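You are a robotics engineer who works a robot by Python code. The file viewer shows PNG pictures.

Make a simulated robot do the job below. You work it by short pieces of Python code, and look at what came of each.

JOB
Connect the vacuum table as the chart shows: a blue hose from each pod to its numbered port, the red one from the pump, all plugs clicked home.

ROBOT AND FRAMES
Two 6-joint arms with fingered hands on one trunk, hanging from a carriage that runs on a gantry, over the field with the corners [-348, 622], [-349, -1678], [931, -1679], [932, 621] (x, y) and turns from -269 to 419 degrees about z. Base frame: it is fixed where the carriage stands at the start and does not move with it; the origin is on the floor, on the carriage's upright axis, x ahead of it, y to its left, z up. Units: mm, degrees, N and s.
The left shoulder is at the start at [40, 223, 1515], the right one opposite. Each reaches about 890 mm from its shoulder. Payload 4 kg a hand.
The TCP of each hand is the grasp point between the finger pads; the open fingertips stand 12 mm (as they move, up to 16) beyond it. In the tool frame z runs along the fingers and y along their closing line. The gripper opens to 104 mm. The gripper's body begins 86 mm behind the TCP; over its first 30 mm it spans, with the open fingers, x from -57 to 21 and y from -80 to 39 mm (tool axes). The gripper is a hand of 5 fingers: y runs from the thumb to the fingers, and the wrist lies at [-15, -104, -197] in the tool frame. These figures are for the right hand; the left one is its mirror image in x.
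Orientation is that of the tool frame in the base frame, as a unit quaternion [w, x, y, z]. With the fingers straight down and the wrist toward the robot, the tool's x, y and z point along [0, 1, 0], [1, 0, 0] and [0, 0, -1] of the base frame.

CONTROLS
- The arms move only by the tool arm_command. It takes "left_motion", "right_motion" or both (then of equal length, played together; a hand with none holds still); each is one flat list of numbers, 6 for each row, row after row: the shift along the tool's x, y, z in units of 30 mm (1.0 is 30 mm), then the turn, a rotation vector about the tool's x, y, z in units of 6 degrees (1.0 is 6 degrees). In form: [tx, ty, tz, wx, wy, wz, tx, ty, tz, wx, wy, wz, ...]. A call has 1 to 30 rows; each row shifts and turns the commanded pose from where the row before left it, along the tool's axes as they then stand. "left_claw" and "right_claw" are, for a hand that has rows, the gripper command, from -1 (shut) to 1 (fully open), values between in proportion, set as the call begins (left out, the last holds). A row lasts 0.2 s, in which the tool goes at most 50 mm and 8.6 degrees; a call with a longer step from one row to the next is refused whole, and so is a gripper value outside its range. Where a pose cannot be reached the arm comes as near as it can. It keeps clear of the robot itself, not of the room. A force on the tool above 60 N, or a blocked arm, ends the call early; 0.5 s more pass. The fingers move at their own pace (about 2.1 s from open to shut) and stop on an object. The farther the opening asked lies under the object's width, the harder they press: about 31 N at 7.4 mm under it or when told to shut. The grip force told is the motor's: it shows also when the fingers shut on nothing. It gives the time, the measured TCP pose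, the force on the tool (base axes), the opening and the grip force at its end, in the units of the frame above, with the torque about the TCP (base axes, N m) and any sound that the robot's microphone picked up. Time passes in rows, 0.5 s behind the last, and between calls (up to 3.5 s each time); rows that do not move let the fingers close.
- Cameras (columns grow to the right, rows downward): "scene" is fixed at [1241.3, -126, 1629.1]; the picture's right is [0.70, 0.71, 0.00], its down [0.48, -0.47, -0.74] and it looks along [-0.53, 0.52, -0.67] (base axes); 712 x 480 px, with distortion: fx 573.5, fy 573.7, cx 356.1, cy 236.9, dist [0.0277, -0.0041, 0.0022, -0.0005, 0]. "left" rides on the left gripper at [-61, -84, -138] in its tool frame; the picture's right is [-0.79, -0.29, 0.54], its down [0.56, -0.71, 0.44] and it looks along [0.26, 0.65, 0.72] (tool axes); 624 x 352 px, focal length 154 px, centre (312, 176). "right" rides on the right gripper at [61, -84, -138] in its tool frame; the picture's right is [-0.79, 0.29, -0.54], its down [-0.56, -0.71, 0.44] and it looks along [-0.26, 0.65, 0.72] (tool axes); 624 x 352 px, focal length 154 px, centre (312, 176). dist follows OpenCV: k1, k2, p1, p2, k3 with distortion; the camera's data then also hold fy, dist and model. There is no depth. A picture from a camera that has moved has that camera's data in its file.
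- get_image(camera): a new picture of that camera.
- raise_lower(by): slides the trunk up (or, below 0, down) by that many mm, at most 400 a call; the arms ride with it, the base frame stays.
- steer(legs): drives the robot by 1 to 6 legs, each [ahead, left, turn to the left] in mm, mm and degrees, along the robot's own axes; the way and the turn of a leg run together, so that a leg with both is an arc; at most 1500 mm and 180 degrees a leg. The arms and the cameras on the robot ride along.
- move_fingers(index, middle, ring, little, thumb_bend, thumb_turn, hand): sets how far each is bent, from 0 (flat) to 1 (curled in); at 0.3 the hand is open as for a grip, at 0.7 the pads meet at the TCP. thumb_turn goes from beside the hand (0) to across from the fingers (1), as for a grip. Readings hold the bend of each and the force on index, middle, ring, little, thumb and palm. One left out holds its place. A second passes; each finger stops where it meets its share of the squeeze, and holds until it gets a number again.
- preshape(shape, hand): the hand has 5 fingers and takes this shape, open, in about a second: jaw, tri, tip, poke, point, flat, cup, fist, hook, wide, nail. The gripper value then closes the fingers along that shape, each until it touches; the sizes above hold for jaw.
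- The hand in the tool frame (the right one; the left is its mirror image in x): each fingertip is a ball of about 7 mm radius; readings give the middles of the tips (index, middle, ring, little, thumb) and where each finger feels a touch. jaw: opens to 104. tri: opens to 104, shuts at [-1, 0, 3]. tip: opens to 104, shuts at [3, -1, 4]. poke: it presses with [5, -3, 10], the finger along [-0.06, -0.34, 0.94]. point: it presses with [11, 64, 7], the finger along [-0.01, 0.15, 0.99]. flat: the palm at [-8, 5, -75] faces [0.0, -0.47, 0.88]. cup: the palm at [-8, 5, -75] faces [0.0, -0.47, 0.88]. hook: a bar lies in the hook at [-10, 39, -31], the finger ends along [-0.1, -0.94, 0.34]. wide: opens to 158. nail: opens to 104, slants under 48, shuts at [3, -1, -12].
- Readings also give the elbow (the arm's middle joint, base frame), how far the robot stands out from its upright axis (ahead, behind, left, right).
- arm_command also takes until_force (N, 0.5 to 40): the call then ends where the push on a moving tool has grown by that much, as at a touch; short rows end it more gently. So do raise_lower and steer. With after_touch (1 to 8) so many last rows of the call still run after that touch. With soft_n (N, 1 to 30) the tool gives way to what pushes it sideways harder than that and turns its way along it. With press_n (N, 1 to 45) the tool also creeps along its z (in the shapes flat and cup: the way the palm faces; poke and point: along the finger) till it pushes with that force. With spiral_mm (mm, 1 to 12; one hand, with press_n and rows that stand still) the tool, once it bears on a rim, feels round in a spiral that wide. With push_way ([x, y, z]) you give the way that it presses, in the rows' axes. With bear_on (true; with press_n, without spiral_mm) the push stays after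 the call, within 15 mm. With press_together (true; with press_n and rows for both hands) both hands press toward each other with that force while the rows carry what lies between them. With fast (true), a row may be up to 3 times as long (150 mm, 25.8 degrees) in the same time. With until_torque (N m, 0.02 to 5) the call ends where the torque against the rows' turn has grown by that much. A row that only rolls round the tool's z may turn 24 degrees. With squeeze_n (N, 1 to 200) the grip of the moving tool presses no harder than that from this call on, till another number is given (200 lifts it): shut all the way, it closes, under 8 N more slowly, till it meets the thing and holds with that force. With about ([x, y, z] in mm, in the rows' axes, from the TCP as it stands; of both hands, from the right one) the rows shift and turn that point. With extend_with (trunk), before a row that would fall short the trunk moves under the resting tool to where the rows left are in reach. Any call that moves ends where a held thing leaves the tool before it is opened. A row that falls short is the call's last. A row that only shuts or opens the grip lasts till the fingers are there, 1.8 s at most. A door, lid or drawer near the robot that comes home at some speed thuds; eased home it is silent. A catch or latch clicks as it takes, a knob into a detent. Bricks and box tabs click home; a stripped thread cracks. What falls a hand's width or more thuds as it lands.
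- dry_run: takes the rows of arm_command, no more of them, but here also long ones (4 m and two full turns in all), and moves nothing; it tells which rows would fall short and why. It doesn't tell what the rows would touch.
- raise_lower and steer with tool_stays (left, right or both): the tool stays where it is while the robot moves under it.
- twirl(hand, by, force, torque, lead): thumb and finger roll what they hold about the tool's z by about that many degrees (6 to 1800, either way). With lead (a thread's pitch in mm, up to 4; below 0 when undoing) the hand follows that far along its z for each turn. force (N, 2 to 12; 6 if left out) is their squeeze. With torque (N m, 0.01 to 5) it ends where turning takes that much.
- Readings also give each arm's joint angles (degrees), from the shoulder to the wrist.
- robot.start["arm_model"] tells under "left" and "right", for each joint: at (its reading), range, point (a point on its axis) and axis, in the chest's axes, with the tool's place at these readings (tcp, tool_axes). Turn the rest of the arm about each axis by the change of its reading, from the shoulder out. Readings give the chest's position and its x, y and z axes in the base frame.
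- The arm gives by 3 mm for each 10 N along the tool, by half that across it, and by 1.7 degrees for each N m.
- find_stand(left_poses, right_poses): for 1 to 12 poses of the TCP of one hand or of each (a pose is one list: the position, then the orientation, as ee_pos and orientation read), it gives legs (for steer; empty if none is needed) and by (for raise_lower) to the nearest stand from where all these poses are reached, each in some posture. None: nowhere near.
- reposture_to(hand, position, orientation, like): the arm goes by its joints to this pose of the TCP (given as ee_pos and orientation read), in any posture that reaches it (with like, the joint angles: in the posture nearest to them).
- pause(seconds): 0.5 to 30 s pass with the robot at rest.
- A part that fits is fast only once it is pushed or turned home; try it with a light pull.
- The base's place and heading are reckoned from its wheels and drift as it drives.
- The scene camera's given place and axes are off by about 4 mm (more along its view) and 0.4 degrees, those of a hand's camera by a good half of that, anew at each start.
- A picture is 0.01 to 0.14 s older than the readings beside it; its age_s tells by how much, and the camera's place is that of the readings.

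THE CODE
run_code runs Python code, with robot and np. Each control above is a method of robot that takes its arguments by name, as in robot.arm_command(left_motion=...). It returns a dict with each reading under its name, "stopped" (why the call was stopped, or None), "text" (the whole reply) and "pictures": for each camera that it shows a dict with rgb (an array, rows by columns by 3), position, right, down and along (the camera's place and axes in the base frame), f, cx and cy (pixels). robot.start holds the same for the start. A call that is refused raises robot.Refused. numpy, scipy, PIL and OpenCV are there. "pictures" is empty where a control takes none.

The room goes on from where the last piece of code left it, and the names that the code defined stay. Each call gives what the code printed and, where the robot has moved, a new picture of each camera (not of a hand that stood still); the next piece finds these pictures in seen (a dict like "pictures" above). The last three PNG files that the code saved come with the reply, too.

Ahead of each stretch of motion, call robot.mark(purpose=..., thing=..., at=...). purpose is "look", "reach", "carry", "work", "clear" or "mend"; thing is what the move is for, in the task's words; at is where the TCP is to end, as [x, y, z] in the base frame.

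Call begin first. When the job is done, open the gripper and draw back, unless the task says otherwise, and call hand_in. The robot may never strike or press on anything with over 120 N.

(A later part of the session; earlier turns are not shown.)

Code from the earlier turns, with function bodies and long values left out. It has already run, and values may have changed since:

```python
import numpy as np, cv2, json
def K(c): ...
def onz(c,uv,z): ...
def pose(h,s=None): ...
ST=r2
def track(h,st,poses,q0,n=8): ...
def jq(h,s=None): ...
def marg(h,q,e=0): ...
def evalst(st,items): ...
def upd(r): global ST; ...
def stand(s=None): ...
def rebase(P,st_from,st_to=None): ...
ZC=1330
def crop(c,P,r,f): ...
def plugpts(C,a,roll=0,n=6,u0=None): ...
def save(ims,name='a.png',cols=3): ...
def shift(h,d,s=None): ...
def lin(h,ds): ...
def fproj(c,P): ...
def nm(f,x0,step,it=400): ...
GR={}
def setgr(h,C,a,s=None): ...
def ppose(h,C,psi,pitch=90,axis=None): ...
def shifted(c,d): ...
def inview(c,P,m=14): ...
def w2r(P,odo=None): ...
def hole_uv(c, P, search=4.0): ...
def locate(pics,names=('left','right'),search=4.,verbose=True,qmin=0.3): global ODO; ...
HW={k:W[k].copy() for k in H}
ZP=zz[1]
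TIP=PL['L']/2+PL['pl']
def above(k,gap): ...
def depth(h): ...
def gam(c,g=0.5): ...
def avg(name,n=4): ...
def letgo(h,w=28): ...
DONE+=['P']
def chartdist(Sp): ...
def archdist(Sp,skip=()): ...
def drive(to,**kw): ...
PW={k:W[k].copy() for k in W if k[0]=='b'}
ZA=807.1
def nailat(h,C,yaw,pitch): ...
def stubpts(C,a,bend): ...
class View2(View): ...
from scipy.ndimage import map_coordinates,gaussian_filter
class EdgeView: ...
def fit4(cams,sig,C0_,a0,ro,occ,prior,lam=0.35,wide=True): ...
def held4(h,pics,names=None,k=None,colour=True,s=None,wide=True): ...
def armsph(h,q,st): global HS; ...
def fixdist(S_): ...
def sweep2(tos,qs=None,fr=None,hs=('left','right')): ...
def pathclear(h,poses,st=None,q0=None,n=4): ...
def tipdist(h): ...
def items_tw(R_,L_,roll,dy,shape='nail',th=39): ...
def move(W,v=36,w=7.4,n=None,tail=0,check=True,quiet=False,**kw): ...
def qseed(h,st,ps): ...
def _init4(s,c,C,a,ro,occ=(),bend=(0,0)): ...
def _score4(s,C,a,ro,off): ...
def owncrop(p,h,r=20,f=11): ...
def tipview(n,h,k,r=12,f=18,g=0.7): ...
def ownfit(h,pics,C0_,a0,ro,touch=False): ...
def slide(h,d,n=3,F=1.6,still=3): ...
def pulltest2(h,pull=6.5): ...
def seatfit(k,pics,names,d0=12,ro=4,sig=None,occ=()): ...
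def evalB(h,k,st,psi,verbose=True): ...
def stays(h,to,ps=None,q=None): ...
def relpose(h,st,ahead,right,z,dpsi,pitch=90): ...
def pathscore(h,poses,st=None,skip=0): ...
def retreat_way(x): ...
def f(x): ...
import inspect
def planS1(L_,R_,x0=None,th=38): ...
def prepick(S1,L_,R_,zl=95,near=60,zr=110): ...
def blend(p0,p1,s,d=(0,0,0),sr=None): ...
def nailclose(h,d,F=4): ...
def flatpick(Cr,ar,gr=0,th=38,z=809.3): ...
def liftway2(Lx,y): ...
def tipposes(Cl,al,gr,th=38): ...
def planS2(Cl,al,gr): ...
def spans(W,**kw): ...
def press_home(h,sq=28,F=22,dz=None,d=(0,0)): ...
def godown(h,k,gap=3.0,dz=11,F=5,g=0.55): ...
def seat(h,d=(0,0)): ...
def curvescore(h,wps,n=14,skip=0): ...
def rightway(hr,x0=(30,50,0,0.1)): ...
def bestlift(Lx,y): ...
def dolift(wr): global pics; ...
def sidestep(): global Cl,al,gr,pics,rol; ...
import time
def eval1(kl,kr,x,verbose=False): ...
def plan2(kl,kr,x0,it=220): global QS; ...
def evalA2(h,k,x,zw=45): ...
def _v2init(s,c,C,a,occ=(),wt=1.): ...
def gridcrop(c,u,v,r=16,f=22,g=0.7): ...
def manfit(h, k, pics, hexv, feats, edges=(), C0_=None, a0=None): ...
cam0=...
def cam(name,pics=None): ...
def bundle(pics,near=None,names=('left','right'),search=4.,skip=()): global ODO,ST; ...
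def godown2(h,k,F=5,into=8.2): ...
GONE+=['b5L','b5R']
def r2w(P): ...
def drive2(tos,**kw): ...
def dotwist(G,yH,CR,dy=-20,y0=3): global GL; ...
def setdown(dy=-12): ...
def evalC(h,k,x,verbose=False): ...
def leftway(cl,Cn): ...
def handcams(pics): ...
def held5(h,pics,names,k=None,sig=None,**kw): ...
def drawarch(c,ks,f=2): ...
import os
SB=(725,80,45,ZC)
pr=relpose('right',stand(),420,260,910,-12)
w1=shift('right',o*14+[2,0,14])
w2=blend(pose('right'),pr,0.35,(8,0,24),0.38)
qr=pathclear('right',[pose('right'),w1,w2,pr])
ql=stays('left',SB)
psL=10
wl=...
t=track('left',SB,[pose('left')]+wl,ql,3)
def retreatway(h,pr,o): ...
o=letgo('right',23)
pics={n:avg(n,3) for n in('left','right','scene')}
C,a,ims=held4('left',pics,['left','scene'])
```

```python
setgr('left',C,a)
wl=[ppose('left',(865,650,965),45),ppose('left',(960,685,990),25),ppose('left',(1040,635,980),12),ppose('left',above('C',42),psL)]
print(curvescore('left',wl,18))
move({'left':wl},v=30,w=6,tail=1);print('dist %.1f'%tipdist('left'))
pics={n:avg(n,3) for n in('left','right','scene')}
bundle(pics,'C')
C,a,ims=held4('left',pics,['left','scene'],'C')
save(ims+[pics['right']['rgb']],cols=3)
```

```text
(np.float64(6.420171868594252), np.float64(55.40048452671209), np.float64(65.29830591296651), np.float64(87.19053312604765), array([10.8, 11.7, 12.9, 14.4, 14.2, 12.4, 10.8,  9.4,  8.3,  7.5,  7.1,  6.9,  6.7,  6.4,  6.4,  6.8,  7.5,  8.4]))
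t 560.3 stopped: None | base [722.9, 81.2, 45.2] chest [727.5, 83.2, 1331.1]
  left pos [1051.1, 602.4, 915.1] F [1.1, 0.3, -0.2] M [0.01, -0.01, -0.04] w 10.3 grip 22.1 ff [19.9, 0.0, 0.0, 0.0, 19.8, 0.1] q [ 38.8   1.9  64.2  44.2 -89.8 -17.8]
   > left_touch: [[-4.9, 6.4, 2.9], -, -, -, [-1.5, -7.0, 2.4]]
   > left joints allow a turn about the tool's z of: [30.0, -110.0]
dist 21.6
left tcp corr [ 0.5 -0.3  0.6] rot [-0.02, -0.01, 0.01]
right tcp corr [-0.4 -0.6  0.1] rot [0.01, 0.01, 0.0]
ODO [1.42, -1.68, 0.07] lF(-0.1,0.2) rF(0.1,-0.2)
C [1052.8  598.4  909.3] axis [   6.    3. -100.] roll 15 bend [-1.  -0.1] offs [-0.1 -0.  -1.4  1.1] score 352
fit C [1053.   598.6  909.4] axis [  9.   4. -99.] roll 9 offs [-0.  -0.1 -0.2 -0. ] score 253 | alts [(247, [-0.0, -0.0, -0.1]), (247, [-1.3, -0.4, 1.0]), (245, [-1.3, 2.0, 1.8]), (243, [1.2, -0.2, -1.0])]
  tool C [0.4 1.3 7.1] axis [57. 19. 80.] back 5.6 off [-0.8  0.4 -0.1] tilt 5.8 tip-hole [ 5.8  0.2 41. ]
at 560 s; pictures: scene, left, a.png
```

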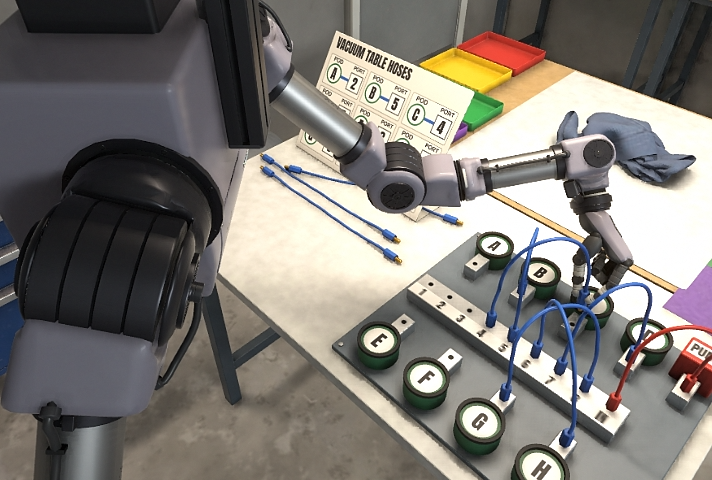

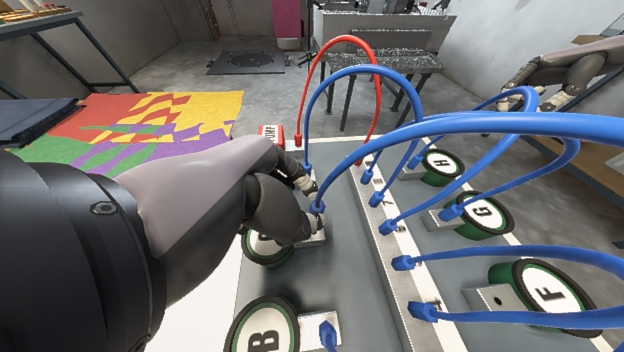

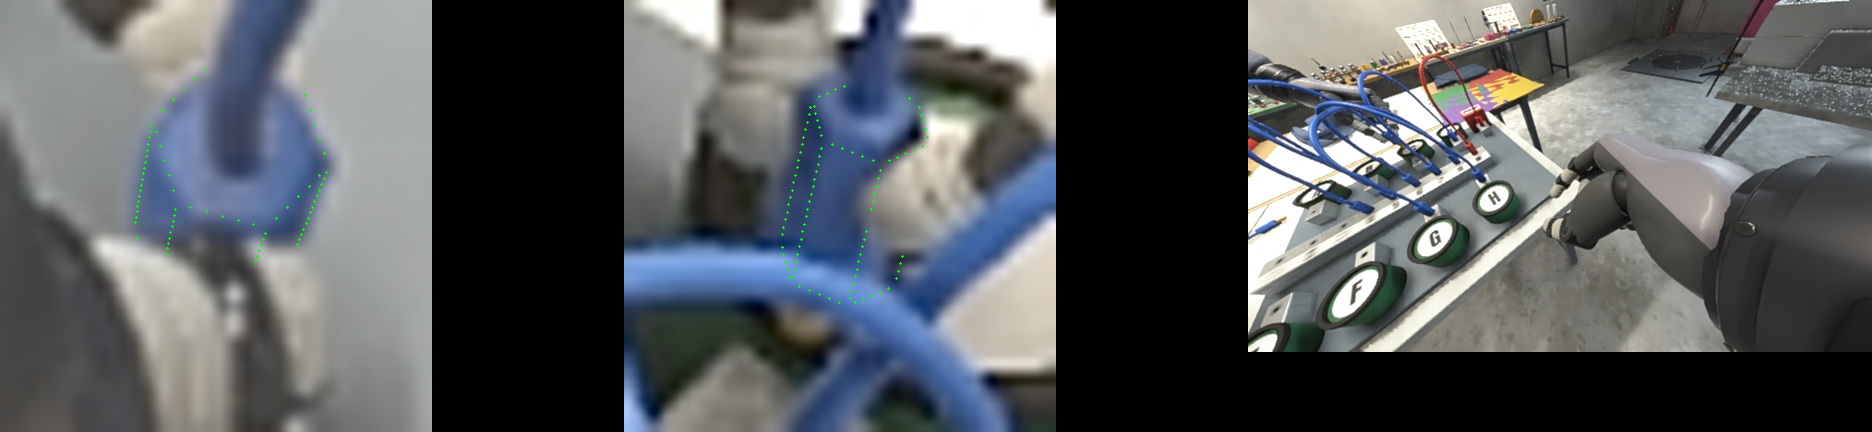

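```python
def plug_uv(c,k):
    C=w2r(HW[k])+[0,0,14.3];a=np.array([0,1e-4,-1.]);keep=list(DONE);DONE[:]=[]
    try: v=View2(dict(c),C,a,())
    finally: DONE[:]=keep
    es={}
    def f(x):
        v.c['cx']=c['cx']+x[0];v.c['cy']=c['cy']+x[1];b,p=plugpts(C,a,x[2]);return -v.score2(b,b[:3],stubpts(C,a,x[3:5]),False)+0.03*(x[3:5]@x[3:5])
    o=min([nm(f,[0,0,ro,0,0],[1,1,15,2,2],150) for ro in(0,30)],key=lambda o:o.fun)
    best=None
    for ro in(o.x[2],o.x[2]+20,o.x[2]+40):
        e=EdgeView(shifted(c,o.x[:2]),C,a,ro);g=lambda x:-e.score(C,a,x[2],x[:2]-o.x[:2])+0.35*f(np.r_[x,o.x[3:5]]);r=nm(g,np.r_[o.x[:2],ro],[.4,.4,8],90)
        if best is None or r.fun<best.fun: best=r
    v.c['cx']=c['cx']+best.x[0];v.c['cy']=c['cy']+best.x[1];m=v.m8([plugpts(C,a,best.x[2])[0]])>0;fill=v.b[m].mean()
    return fproj(c,C)[0]+best.x[:2],fill,best.x[:2],o.x[:2]
t0=time.time();pics['left'].pop('ref',None);c=cam0('left',pics)
for k in DONE:
    Q=w2r(HW[k])+[0,0,14]
    if k not in('P','IN') and inview(c,Q,14): uv,fill,d,d0=plug_uv(c,k);print(k,np.round(uv,1),'fill %.2f'%fill,np.round(d,2).tolist(),np.round(d0,2).tolist(),'dist %.0f'%np.linalg.norm(Q-c['position']))
print(time.time()-t0,hole_uv(c,w2r(HW['F']))[0]-fproj(c,w2r(HW['F']))[0])
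```

```text
G [449.4 212.8] fill 0.99 [0.18, -0.4] [0.35, -0.6] dist 320
8 [366.2 176.5] fill 0.83 [-0.31, -0.44] [-0.33, -0.67] dist 290
7 [375.4 199. ] fill 0.88 [-0.37, -0.32] [-0.02, -0.68] dist 270
D [307.2 167.6] fill 0.52 [0.25, -3.11] [-0.49, -4.96] dist 280
H [414.1 161.7] fill 0.98 [0.09, -0.59] [-0.02, -0.82] dist 358
6 [387.2 227. ] fill 0.90 [-0.02, -0.33] [0.07, -0.76] dist 256
5 [402.3 263. ] fill 0.93 [0.47, -0.08] [0.63, -0.23] dist 249
B [326.9 333.4] fill 0.96 [-0.24, 0.4] [-0.13, 0.82] dist 221
4 [421.6 310.6] fill 0.96 [0.55, 0.53] [1.13, 0.71] dist 250
5.983242034912109 [ 0.1 -0.1]
at 560 s; pictures: none, as the robot has not moved
```

```python
src=inspect.getsource(bundle).replace("def bundle(pics,near=None,names=('left','right'),search=4.,skip=()):","def bundle(pics,near=None,names=('left','right'),search=4.,skip=(),plugs=()):").replace("    def mk(n,y):","""    P3={}
    for n in plugs:
        for k in DONE:
            Q=w2r(HW[k])+[0,0,14.3]
            if k not in('P','IN') and inview(cs[n],Q,14) and np.linalg.norm(Q-cs[n]['position'])<400:
                uv,fill,d,d0=plug_uv(cs[n],k)
                if fill>0.8: ob.append((n,k,uv+[0,0.2],0.55));P3[k]=14.3
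    def mk(n,y):""").replace("w2r(HW[k],x[:3]))[0]-uv","w2r(HW[k],x[:3])+[0,0,P3.get(k,0)])[0]-uv").replace("onz(pics[n]['ref'],uv,ZP)","onz(pics[n]['ref'],uv,ZP+P3.get(k,0))")
exec(src,globals())
am=np.array([57,14,81.]);GR['left']=(np.array([-0.2,1.0,7.2]),am/np.linalg.norm(am))
move({'left':[ppose('left',above('C',8),psL)]},v=14,w=4,tail=1);print('dist %.1f'%tipdist('left'))
pics={n:avg(n,6) for n in('left','right','scene')}
bundle(pics,'C',plugs=('left',),skip=('C',))
C,a,ims=held4('left',pics,['left','scene'],'C',colour=False,wide=False)
us=np.round(fproj(cam('scene',pics),C+a*10)[0]).astype(int);ur=np.round(fproj(cam('right',pics),C+a*10)[0]).astype(int);print(us,ur,fproj(cam('scene',pics),w2r(HW['C'])),fproj(cam('right',pics),w2r(HW['C'])))
save([gridcrop(pics['left'],319,210,14,20),gridcrop(pics['scene'],us[0],us[1],17,16),gridcrop(pics['right'],ur[0],ur[1],14,20)]+ims,cols=3)
```

```text
t 561.3 stopped: None | base [722.9, 81.2, 45.2] chest [727.5, 83.1, 1331.0]
  left pos [1047.7, 603.9, 882.9] F [-0.3, -0.1, 0.0] M [-0.01, -0.02, -0.01] w 10.3 grip 22.1 ff [19.9, 0.1, 0.0, 0.1, 20.0, 0.0] q [ 41.2   2.   54.2  43.7 -86.5 -21.6]
   > left_touch: [[-4.8, 6.2, 2.0], -, -, -, [-0.7, -6.9, 3.4]]
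   > left joints allow a turn about the tool's z of: [20.0, -100.0]
dist 21.6
left tcp corr [-0.1  0.3 -0.8] rot [0.03, 0.02, -0.01]
right tcp corr [-0.4 -0.8 -0. ] rot [0.02, 0.01, 0.0]
ODO [1.73, -1.54, -0.06] lF(0.1,0.2) rF(0.1,-0.2) lG(0.3,-0.1) l8(0.3,0.4) l7(0.2,0.5) lD(0.4,0.1) lH(0.2,-0.5) l6(0.2,0.1) l5(-0.2,-0.4) lB(0.2,-0.0) l4(-0.8,0.1)
fit C [1047.5  600.6  878. ] axis [   2.   -0. -100.] roll 19 offs [ 0.1 -0.1 -0.6 -0.1] score 304 | alts [(307, [0.0, -0.0, -0.0]), (291, [0.3, -0.1, -0.6])]
  tool C [-0.5 -0.1  5.4] axis [56. 16. 81.] back 3.5 off [0.1 0.2 0. ] tilt 1.2 tip-hole [-1.1  0.2  9.4]
[575 313] [158 152] [[571.9 323.9]] [[168.6 160. ]]
at 561 s; pictures: scene, left, a.png
```

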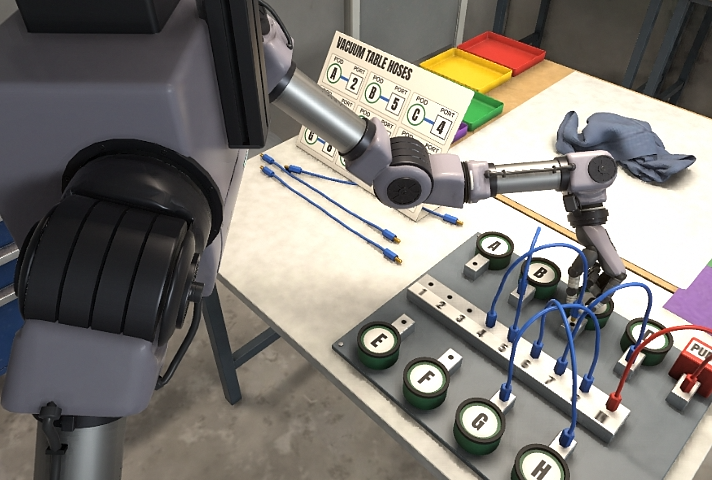

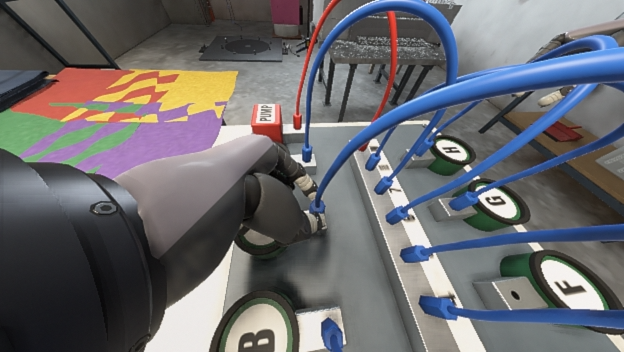

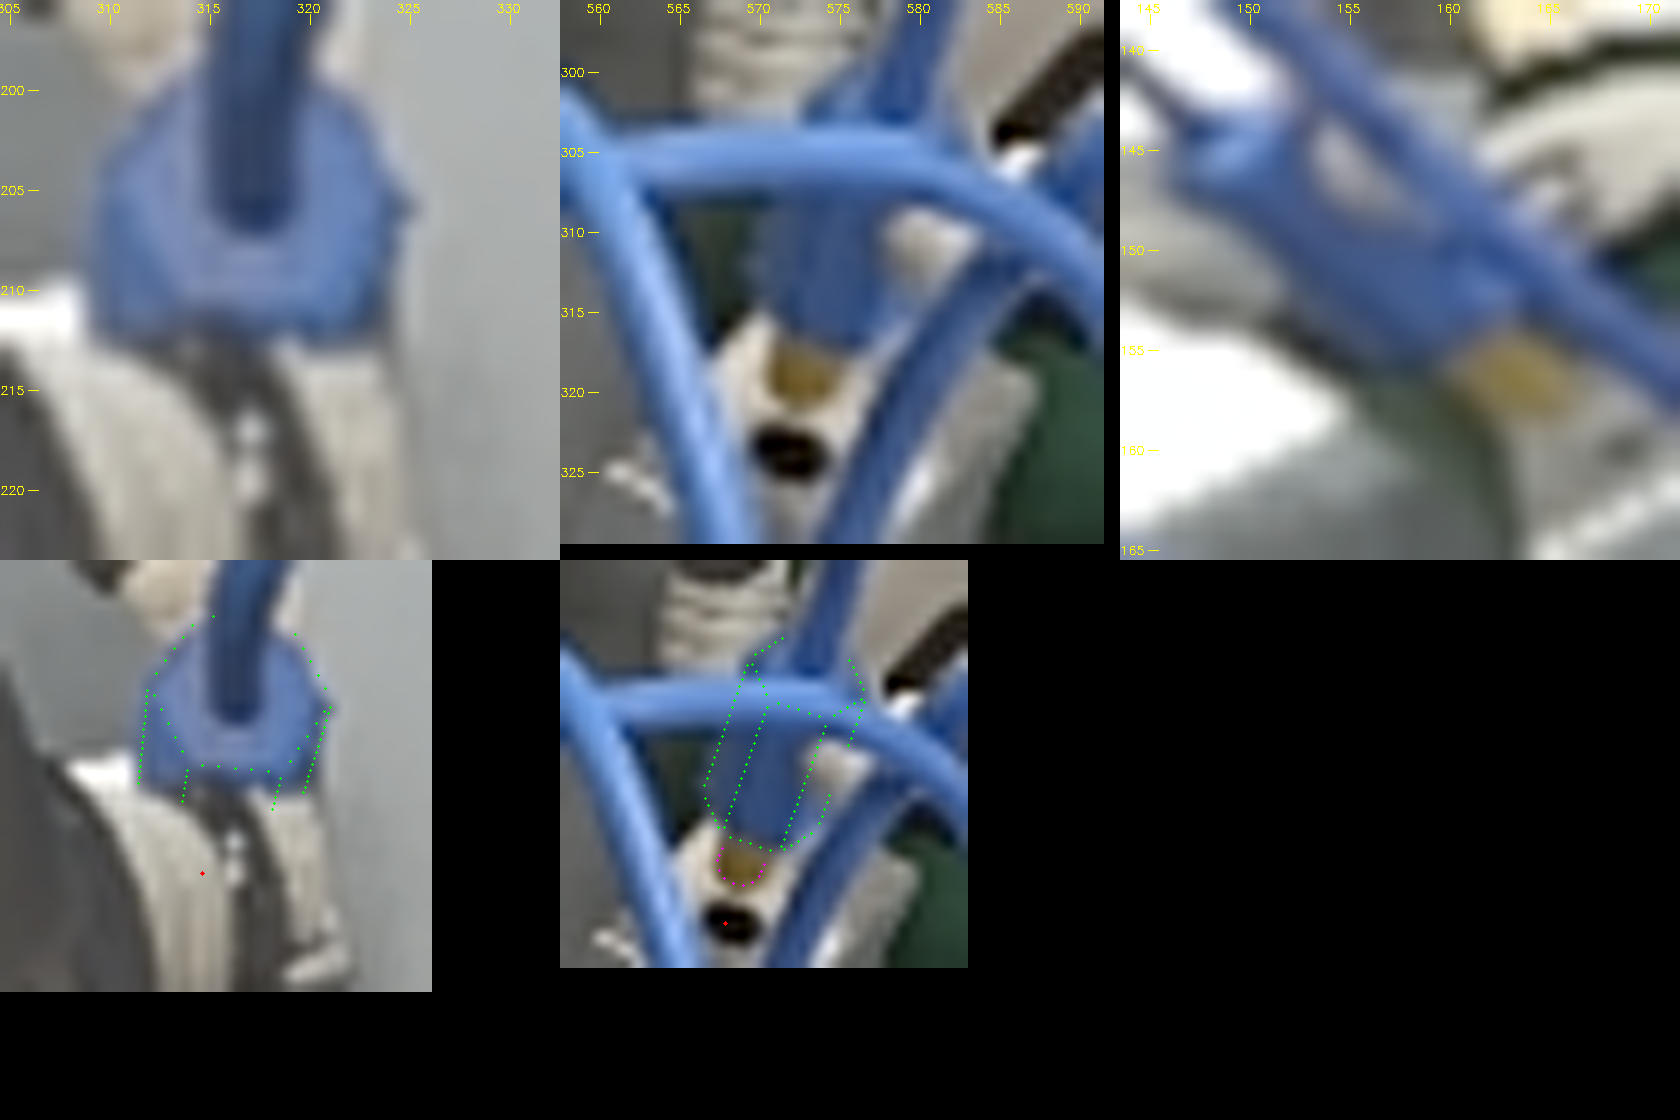

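```python
setgr('left',C+[-0.9,-0.2,0],a)
r=godown2('left','C')
```

```text
err [ 2.  -0.  -9.4]
t 563.2 stopped: None | base [722.9, 81.2, 45.2] chest [727.7, 83.2, 1331.1]
  left pos [1050.5, 604.0, 867.3] F [0.9, -0.5, 3.3] M [-0.04, 0.0, -0.03] w 10.3 grip 21.7 ff [21.7, 0.1, 0.0, 0.0, 21.3, 0.1] q [ 42.6   1.8  48.7  43.8 -83.4 -24.3]
   > left_touch: [[-3.9, 7.7, 3.5], -, -, -, [-2.9, -7.1, 2.8]]
   > left joints allow a turn about the tool's z of: [10.0, -100.0]
depth 5.4 tiperr [-1.   0.1  5.4] dist 22.5
at 563 s; pictures: scene, left
```

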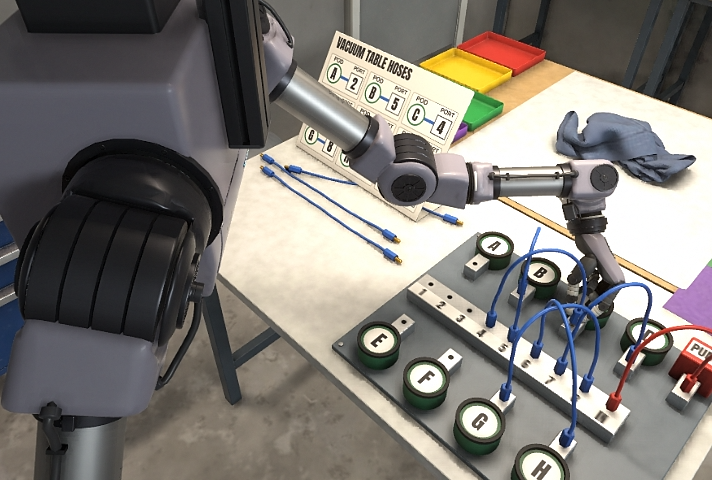

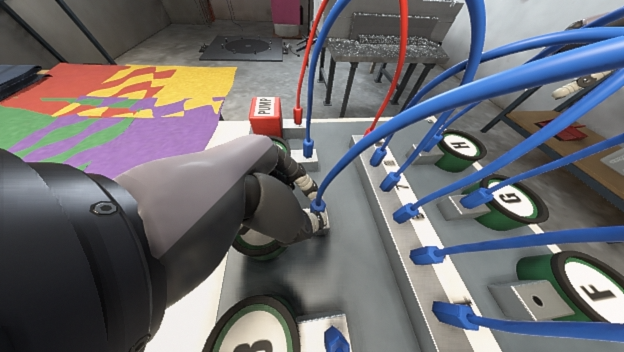

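```python
seat('left')
```

```text
t 565.5 stopped: stopped in row 9 (left hand): the force on the tool changed by as much as was asked; the commanded pose now lies on the row's line, as far along as the tool got | base [723.0, 81.2, 45.2] chest [727.5, 83.0, 1330.8]
  left pos [1051.6, 604.2, 862.9] F [-1.7, -4.1, 5.6] M [-0.09, 0.06, 0.02] w 10.7 grip 28.0 ff [24.5, 0.1, 0.1, 0.1, 26.2, 0.0] q [ 43.3   1.7  46.8  43.8 -82.6 -25.1]
   > left_touch: [[-5.1, 6.1, 2.4], -, -, -, [0.9, -7.1, 2.3]]
   > left joints allow a turn about the tool's z of: [10.0, -100.0]
   > stopped in row 9 (left hand): the force on the tool changed by as much as was asked; the commanded pose now lies on the row's line, as far along as the tool got
left tips [-5.6  9.2  3.7] [  3.  -12.8   1.7] bend [0.7, 1.0, 1.0, 1.0, 0.65, 1.0] ff [24.5, 0.1, 0.1, 0.1, 26.2, 0.0] w 10.7 grip 28.0 ['left_touch: [[-5.1, 6.1, 2.4], -, -, -, [0.9, -7.1, 2.3]]']
depth 9.8
NO SNAP
at 566 s; pictures: scene, left
```

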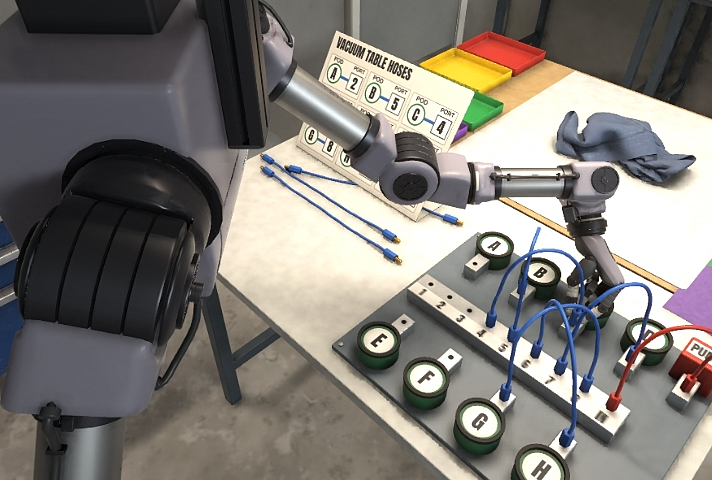

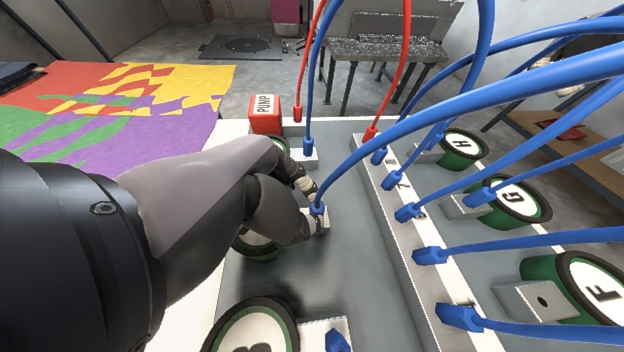

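```python
r=press_home('left',30,22,dz=15,d=(-0.9,-2.0))
if 'heard: snap' in r['text']: pulltest2('left',6.0)
```

```text
t 567.4 stopped: None | base [722.9, 81.1, 45.2] chest [726.8, 83.6, 1331.3]
  left pos [1053.2, 605.1, 857.5] F [-3.6, -7.1, 26.9] M [-0.09, 0.07, 0.0] w 10.7 grip 30.4 ff [30.3, 0.0, 0.1, 0.0, 33.3, 0.0] q [ 44.1   1.7  43.9  44.4 -81.1 -26.8]
   > left_touch: [[-5.4, 5.3, 1.9], -, -, -, [0.8, -8.3, 2.7]]
   > left joints allow a turn about the tool's z of: [10.0, -90.0]
   > heard: snap
left tips [-6.   8.4  2.1] [  2.1 -12.5   1.3] bend [0.7, 1.0, 1.0, 1.0, 0.65, 1.0] ff [30.3, 0.0, 0.1, 0.0, 33.3, 0.0] w 10.7 grip 30.4 ['left_touch: [[-5.4, 5.3, 1.9], -, -, -, [0.8, -8.3, 2.7]]']
depth 15.2
pull 20.2 mm: F [0.1, 1.0, -12.9] depth 15.2 -> 10.5 w 8.5 []
at 569 s; pictures: scene, left
```

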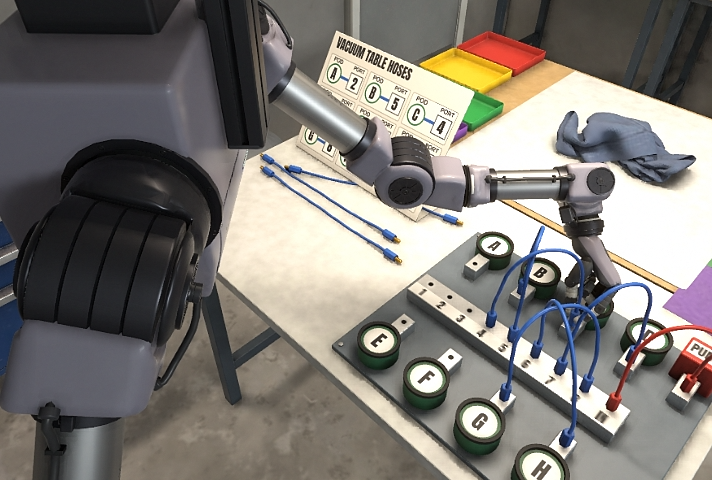

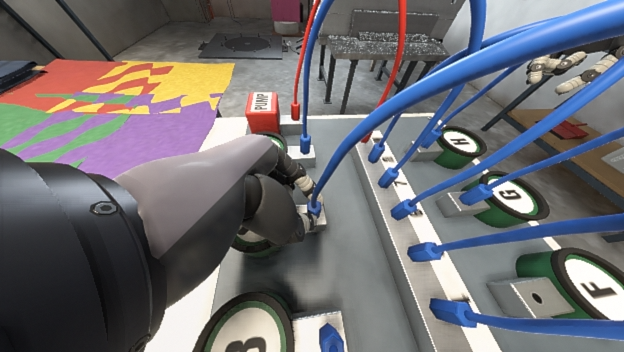

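```python
def pulltest2(h,pull=6.0):
    f0=ST[h+'_contact_force'][2];dz=f0*(0.52 if f0>12 else 0.47)+pull*0.45+0.8;d0=depth(h)
    r=upd(robot.arm_command(**{h+'_motion':lin(h,[(0,0,dz/3)]*3+[(0,0,0)]*2)}))
    print('pull %.1f mm: F'%dz,r[h+'_contact_force'],'depth %.1f -> %.1f'%(d0,depth(h)),'w',r[h+'_gripper_width'],[l for l in r['text'].split('\n') if 'heard' in l or 'left the tool' in l]);return r
DONE.append('C');GONE+=['b6L','b6R']
L_,R_=PW['b7L'],PW['b7R']
S1=(L_[0]+215,L_[1]-631,93.3,ZC);m,qs=evalst(S1,items_tw(R_,L_,30,-20,'tip',38));print(S1,m,np.round(qs[0]),np.round(qs[3]))
o=pose('left')[1]@np.array([0,0,-1.]);o[2]=0;o/=np.linalg.norm(o)
for dx,dy,z,yaw in((-6,-5,105,180),(-60,-60,105,180),(-100,-100,105,180),(-120,-130,105,180)):
    pl=rebase(nailat('left',(L_[0]+dx,L_[1]+dy,ZA+z),yaw,0),S1);print((dx,dy),o,pl[0])
    wl=[shift('left',o*14+[0,0,20]),shift('left',o*55+[-5,0,52]),blend(shift('left',o*75+[-5,0,60]),pl,0.6,(0,25,10)),pl];print(curvescore('left',wl)[:4]);ql=pathclear('left',[pose('left')]+wl)
    for via in[(640,-20,66),(600,-60,70)]: sweep2([via,S1],{'left':ql})
```

```text
(np.float64(493.6183457593605), np.float64(-103.84737155413438), 93.3, 1330) 3.767992319063147 [ 36. -15.  17. -95. -62.  62.] [ 47. -12.  28. -27. -69.  22.]
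(-6, -5) [0. 1. 0.] [1041.7  670.9  900.3]
(np.float64(1.5032253640137085), np.float64(9.64797357181163), np.float64(10.138619805589897), np.float64(240.0048634533615))
 path left margin 1.5 arches [9, 7, 7, 9, 9, 13, 22, 29, 39, 52, 60, 68, 59, 47, 32, 17, 12] fixed [2, 2, 2, 5, 9, 19, 30, 42, 54, 57, 58, 59, 61, 56, 51, 47, 42] chart 241
 sweep left chart 32 arches [12, 2, 2, 0, -3, 10, 30, 49, 70, 91] min -4 fixed 42
 sweep right chart 316 arches [175, 165, 155, 147, 139, 131, 124, 118, 114, 110] min 63 fixed 65
 sweep left chart 54 arches [12, 0, 5, -4, 14, 40, 67, 94, 121, 148] min -5 fixed 42
 sweep right chart 316 arches [175, 163, 153, 144, 135, 129, 124, 122, 121, 116] min 95 fixed 65
(-60, -60) [0. 1. 0.] [964.7 674.1 900.3]
(np.float64(5.229847459807719), np.float64(-5.245924024032208), np.float64(10.140038393384597), np.float64(216.67147845637055))
 path left margin 5.2 arches [9, 7, 7, 9, 9, 13, 22, 29, 39, 52, 66, 71, 64, 46, 28, 10, -5] fixed [2, 2, 2, 5, 9, 19, 30, 42, 54, 57, 58, 59, 63, 58, 53, 47, 42] chart 218
 sweep left chart 49 arches [-5, 3, 22, 41, 62, 82, 103, 124, 145, 166] min -5 fixed 42
 sweep right chart 316 arches [175, 165, 155, 147, 139, 131, 124, 118, 114, 110] min 63 fixed 65
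 sweep left chart 54 arches [-5, 8, 34, 60, 87, 115, 142, 169, 197, 225] min -5 fixed 42
 sweep right chart 316 arches [175, 163, 153, 144, 135, 129, 124, 122, 121, 116] min 95 fixed 65
(-100, -100) [0. 1. 0.] [908.2 677.1 900.3]
(np.float64(9.618475885258382), np.float64(9.649736676860726), np.float64(10.140038376022634), np.float64(188.9447976020357))
 path left margin 9.5 arches [9, 7, 7, 9, 9, 13, 22, 29, 39, 53, 63, 64, 70, 56, 44, 36, 33] fixed [2, 2, 2, 5, 9, 19, 30, 42, 54, 57, 58, 62, 63, 57, 51, 47, 43] chart 189
 sweep left chart 45 arches [33, 54, 74, 95, 116, 137, 158, 179, 201, 222] min 34 fixed 42
 sweep right chart 316 arches [175, 165, 155, 147, 139, 131, 124, 118, 114, 110] min 63 fixed 65
 sweep left chart 48 arches [33, 60, 87, 114, 142, 170, 197, 225, 253, 277] min 34 fixed 42
 sweep right chart 316 arches [175, 163, 153, 144, 135, 129, 124, 122, 121, 116] min 95 fixed 65
(-120, -130) [0. 1. 0.] [872.5 671.8 900.3]
(np.float64(9.625817615191266), np.float64(9.65006106217798), np.float64(10.140321235114595), np.float64(169.4258723434645))
 path left margin 9.3 arches [9, 7, 7, 9, 9, 13, 22, 29, 39, 53, 58, 60, 70, 68, 64, 64, 68] fixed [2, 2, 2, 5, 9, 19, 30, 42, 54, 57, 58, 61, 61, 56, 51, 47, 42] chart 169
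 sweep left chart 48 arches [68, 89, 109, 130, 151, 171, 192, 213, 234, 256] min 68 fixed 42
 sweep right chart 316 arches [175, 165, 155, 147, 139, 131, 124, 118, 114, 110] min 63 fixed 65
 sweep left chart 49 arches [68, 95, 122, 148, 174, 201, 228, 256, 284, 309] min 68 fixed 42
 sweep right chart 316 arches [175, 163, 153, 144, 135, 129, 124, 122, 121, 116] min 95 fixed 65
at 569 s; pictures: none, as the robot has not moved
```

```python
cs=cam('scene');print('cabinet foot',onz(cs,(88,336),0),'bin rim',onz(cs,(115,190),450),onz(cs,(125,285),0))
for z in(800,900,1000): print(z,'cabinet right edge',onz(cs,(30,125),z),onz(cs,(10,75),z))
pl=rebase(nailat('left',(L_[0]-110,L_[1]-125,ZA+105),180,0),S1);via=(600,-60,70)
wl=[shift('left',o*14+[0,0,20]),shift('left',o*55+[-5,0,52]),blend(shift('left',o*75+[-5,0,60]),pl,0.6,(0,25,10)),pl];ql=pathclear('left',[pose('left')]+wl);sweep2([via,S1],{'left':ql})
S_=armsph('left',ql,S1);print(np.round(S_[np.argsort(S_[:,0]-S_[:,3])[:4]]))
```

```text
cabinet foot [-327.7  101.9    0. ] bin rim [-414.4  381.   450. ] [-462.5  313.5    0. ]
800 cabinet right edge [-350.2  207.2  800. ] [-683.4  282.4  800. ]
900 cabinet right edge [-158.7  167.1  900. ] [-451.8  233.2  900. ]
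1000 cabinet right edge [  32.8  126.9 1000. ] [-220.2  184.  1000. ]
 path left margin 9.3 arches [9, 7, 7, 9, 9, 13, 22, 29, 39, 52, 58, 58, 66, 62, 57, 55, 59] fixed [2, 2, 2, 5, 9, 19, 30, 42, 54, 57, 58, 61, 61, 56, 51, 47, 42] chart 178
 sweep left chart 53 arches [59, 86, 113, 137, 163, 189, 217, 245, 273, 298] min 59 fixed 42
 sweep right chart 316 arches [175, 163, 153, 144, 135, 129, 124, 122, 121, 116] min 95 fixed 65
[[ 114.  398.  963.    9.]
 [ 116.  393.  981.   11.]
 [ 113.  401.  946.    8.]
 [ 128.  361. 1007.   14.]]
at 569 s; pictures: none, as the robot has not moved
```

```python
robot.mark(purpose='clear',thing='blue hose plug in pod C',at=[float(x) for x in pl[0]])
o=letgo('left',24)
wl=[shift('left',o*14+[0,0,20]),shift('left',o*55+[-5,0,52]),blend(shift('left',o*75+[-5,0,60]),pl,0.6,(0,25,10)),pl]
move({'left':wl})
pics={n:avg(n,4) for n in('left','scene')}
ims=[crop(gam(cam(n,pics),0.75),w2r(HW[k])+[0,0,12],20,10)[0] for k in('C','B','D') for n in('left','scene')]
save(ims[0::2]+ims[1::2],cols=3)
for k in 'CB': seatfit(k,pics,['left','scene'],d0=13)
```

```text
open 26.2 570.9
t 573.6 stopped: None | base [722.9, 81.2, 45.2] chest [727.9, 82.6, 1330.2]
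  left pos [884.6, 668.9, 902.6] F [0.5, 0.2, 0.4] M [-0.03, 0.01, 0.0] w 25.4 grip 0.1 ff [0.0, 0.0, 0.0, 0.1, 0.0, 0.1] q [  7.8   1.7 104.9  -6.1 -73.   13. ]
   > left joints allow a turn about the tool's z of: [120.0, -110.0]
fit C [1048.9  599.1  858. ] axis [   3.   -1. -100.] roll -1 offs [ 0.2  0.1 -0.1 -0. ] score 387 | alts [(343, [0.3, -0.0, -0.1]), (321, [-0.3, -0.2, -0.2]), (307, [0.0, 0.5, -1.7]), (315, [-0.3, 0.0, -0.3])]
depth 10.6
  local scene [0.03, -0.02] 3
fit C [944.3 599.3 856.7] axis [   2.   -1. -100.] roll -11 offs [ 0.2 -0.  -0.1  0.1] score 346 | alts [(294, [-0.3, 0.1, -0.1]), (313, [-0.0, 0.0, -0.0]), (253, [-0.0, 0.3, -0.3]), (279, [-0.3, 0.0, -0.4])]
depth 11.9
at 574 s; pictures: scene, left, a.png
```

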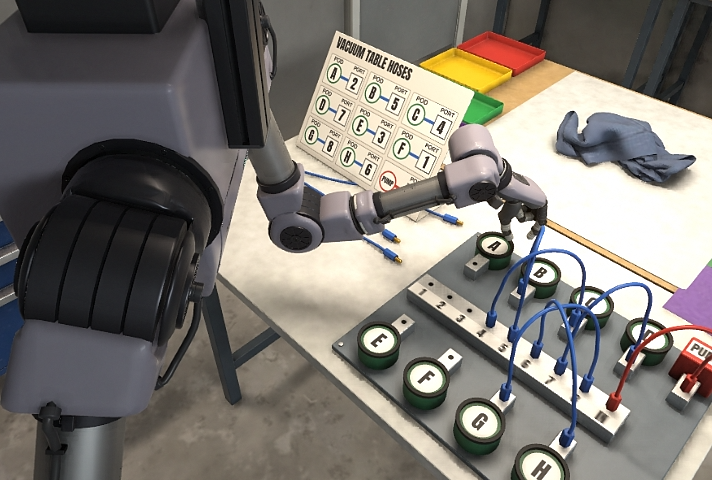

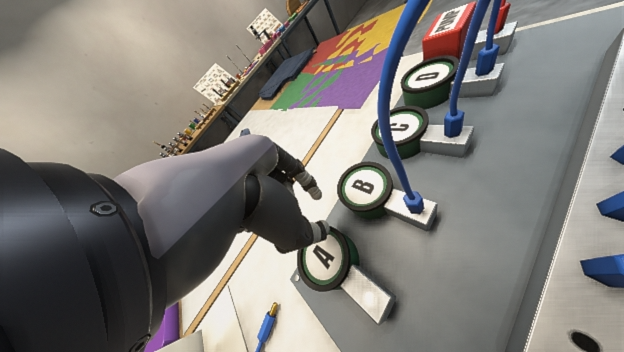

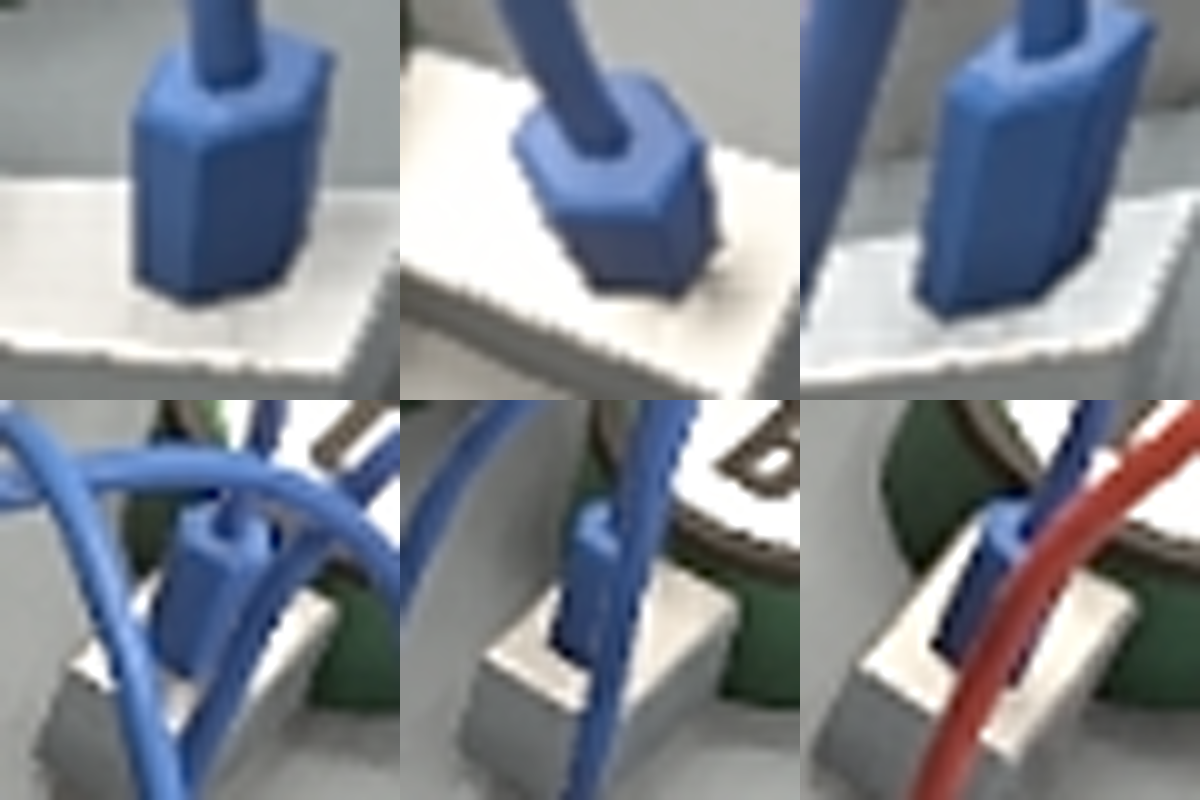

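```python
pics={n:avg(n,8) for n in('left','scene')}
for n in('left','scene'):
    c=cam0(n,pics)
    for k in 'BCD' if n=='left' else 'BCD45GH':
        uv,fill,d,d0=plug_uv(c,k);Q=w2r(HW[k])+[0,0,14.3];J=np.array([fproj(c,Q+e)[0]-fproj(c,Q)[0] for e in np.eye(3)]).T
        print(n,k,'fill %.2f'%fill,np.round(d,2).tolist(),'px per mm of x,y,z',np.round(J.T,2).tolist())
c=cam0('left',pics)
def blockov(c,k,r=30,f=9,dz=0):
    H_=w2r(HW[k]);im,o=crop(gam(c,0.8),H_+[0,0,8],r,f);tp=lambda P:tuple(int(x) for x in (fproj(c,P)[0]-o+.5)*f)
    for a_,b_ in(((-15,-15),(15,-15)),((15,-15),(15,25)),((-15,-15),(-15,25))): cv2.line(im,tp(H_+[*a_,0]),tp(H_+[*b_,0]),(255,0,0),1)
    for z in(0,28.5):
        for t in np.linspace(0,6.28,19): cv2.circle(im,tp(H_+[7.5*np.cos(t),7.5*np.sin(t),z+dz]),1,(0,255,0),-1)
    return im
save([blockov(c,k) for k in 'BCD'])
```

```text
left B fill 0.75 [1.54, -0.63] px per mm of x,y,z [[0.41, -0.81], [-1.04, -0.38], [-0.09, -0.35]]
left C fill 0.91 [1.75, -2.18] px per mm of x,y,z [[0.34, -0.67], [-1.1, -0.04], [0.07, -0.61]]
left D fill 0.94 [1.79, -1.52] px per mm of x,y,z [[0.28, -0.56], [-1.13, 0.19], [0.18, -0.78]]
scene B fill 0.89 [-0.29, -0.59] px per mm of x,y,z [[0.47, 0.29], [0.31, -0.28], [0.11, -0.37]]
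scene C fill 0.96 [0.31, -1.02] px per mm of x,y,z [[0.52, 0.32], [0.3, -0.31], [0.15, -0.37]]
scene D fill 0.17 [-0.07, -0.97] px per mm of x,y,z [[0.59, 0.36], [0.28, -0.35], [0.2, -0.37]]
scene 4 fill 0.78 [-0.24, -0.28] px per mm of x,y,z [[0.48, 0.32], [0.34, -0.31], [0.09, -0.37]]
scene 5 fill 0.96 [1.53, 0.3] px per mm of x,y,z [[0.5, 0.34], [0.33, -0.33], [0.11, -0.37]]
scene G fill 0.77 [-0.32, 0.09] px per mm of x,y,z [[0.54, 0.41], [0.37, -0.39], [0.11, -0.36]]
scene H fill 0.78 [0.19, -0.02] px per mm of x,y,z [[0.62, 0.47], [0.36, -0.45], [0.17, -0.35]]
at 574 s; pictures: a.png
```

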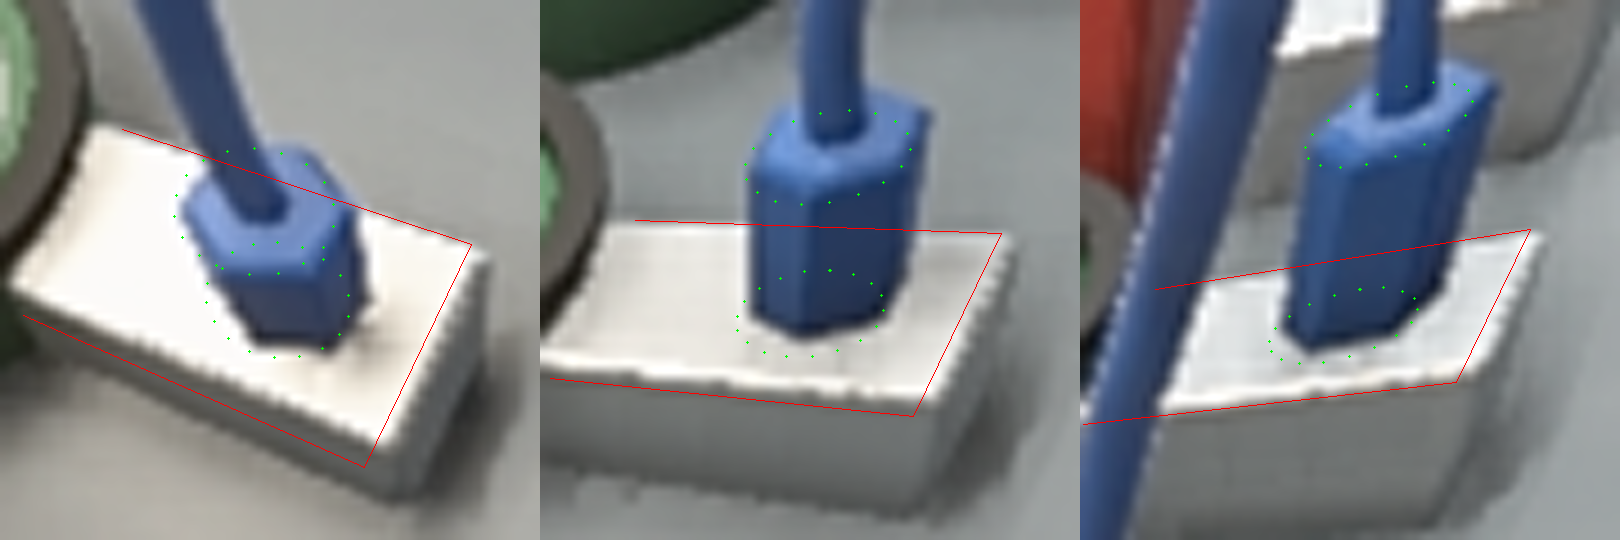

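```python
def blockedges(c,k,sy=1):
    H_=w2r(HW[k]);g=c['rgb'].astype('f').mean(2);out=[]
    for sgn,ys in((-1,[-10,-5,0,5,10,15]),(1,[-12,-11,14,16,18])):
        xs=np.arange(9,19,0.1);pr=0
        for y in ys:
            uv=fproj(c,H_+np.c_[sgn*xs,np.full(len(xs),y*sy),np.zeros(len(xs))]);pr=pr+map_coordinates(g,uv[:,::-1].T,order=3)
        d=-np.gradient(gaussian_filter(pr,5));i=np.argmax(d);w=np.clip(d-0.5*d[i],0,None)*(abs(xs-xs[i])<2);out.append(sgn*(w@xs)/w.sum())
    return out
c=cam0('left',pics)
for k in 'BCD':
    e=blockedges(c,k);mx=(e[0]+e[1])/2;H_=w2r(HW[k])+[mx,0,0]
    def prior(C,a): return 8*(C[0]-H_[0])**2+(np.degrees(np.arccos(-a[2]))/1.0)**2
    C,a,ro,cs,vs=fit4([c],[0.05],H_+[0,-1.2,14.5],np.array([0,1e-4,-1.]),0,(),prior,lam=0.1)
    print(k,'edges',np.round(e,2).tolist(),'centre %.2f'%mx,'plug',C-H_,'depth %.1f'%(ZP-(C+a*TIP)[2]))
```

```text
fit C [945.1 599.6 854.6] axis [   2.   -2. -100.] roll -11 offs [-0.  0.] score 217 | alts [(203, [-0.0, 0.2, -0.7]), (203, [-0.0, -0.0, -0.0]), (177, [0.0, -0.6, -0.7]), (171, [-0.0, 0.2, -0.6])]
B edges [-12.06, 14.66] centre 1.30 plug [-0.5 -1.  14.8] depth 14.0
fit C [1050.1  599.2  856.4] axis [   1.   -1. -100.] roll -1 offs [-0.  0.] score 252 | alts [(201, [-0.2, 0.0, -0.2]), (193, [-0.0, 0.2, 0.1]), (178, [-0.4, 1.1, 0.3]), (191, [-0.1, 0.4, -0.0])]
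C edges [-12.74, 14.82] centre 1.04 plug [-0.1 -1.1 16.6] depth 12.2
fit C [1154.3  598.6  856. ] axis [  -0.   -0. -100.] roll 39 offs [-0.  0.] score 277 | alts [(225, [0.3, -0.3, -0.4]), (233, [0.0, 0.0, 0.1]), (237, [-0.1, -0.0, 0.1]), (198, [0.2, -0.3, -0.6])]
D edges [-13.95, 14.0] centre 0.03 plug [-0.  -1.4 16.2] depth 12.6
at 574 s; pictures: none, as the robot has not moved
```

```python
pics['scene']=avg('scene',16);cs=cam0('scene',pics)
def seatov(c,k,r=13,f=14):
    H_=w2r(HW[k]);im,o=crop(gam(c,0.8),H_+[0,0,14],r,f);tp=lambda P:tuple(int(x) for x in (fproj(c,P)[0]-o+.5)*f)
    for z in(0,28.5):
        for t in np.linspace(0,6.28,25): cv2.circle(im,tp(H_+[7.5*np.cos(t),7.5*np.sin(t),z]),1,(0,255,0),-1)
    cv2.putText(im,k,(4,20),0,0.7,(255,0,0),2);return im
save([seatov(cs,k) for k in ['B','C','D','P','4','5','6','7','8','IN','G','H']],cols=4)
```

```text
at 574 s; pictures: a.png
```

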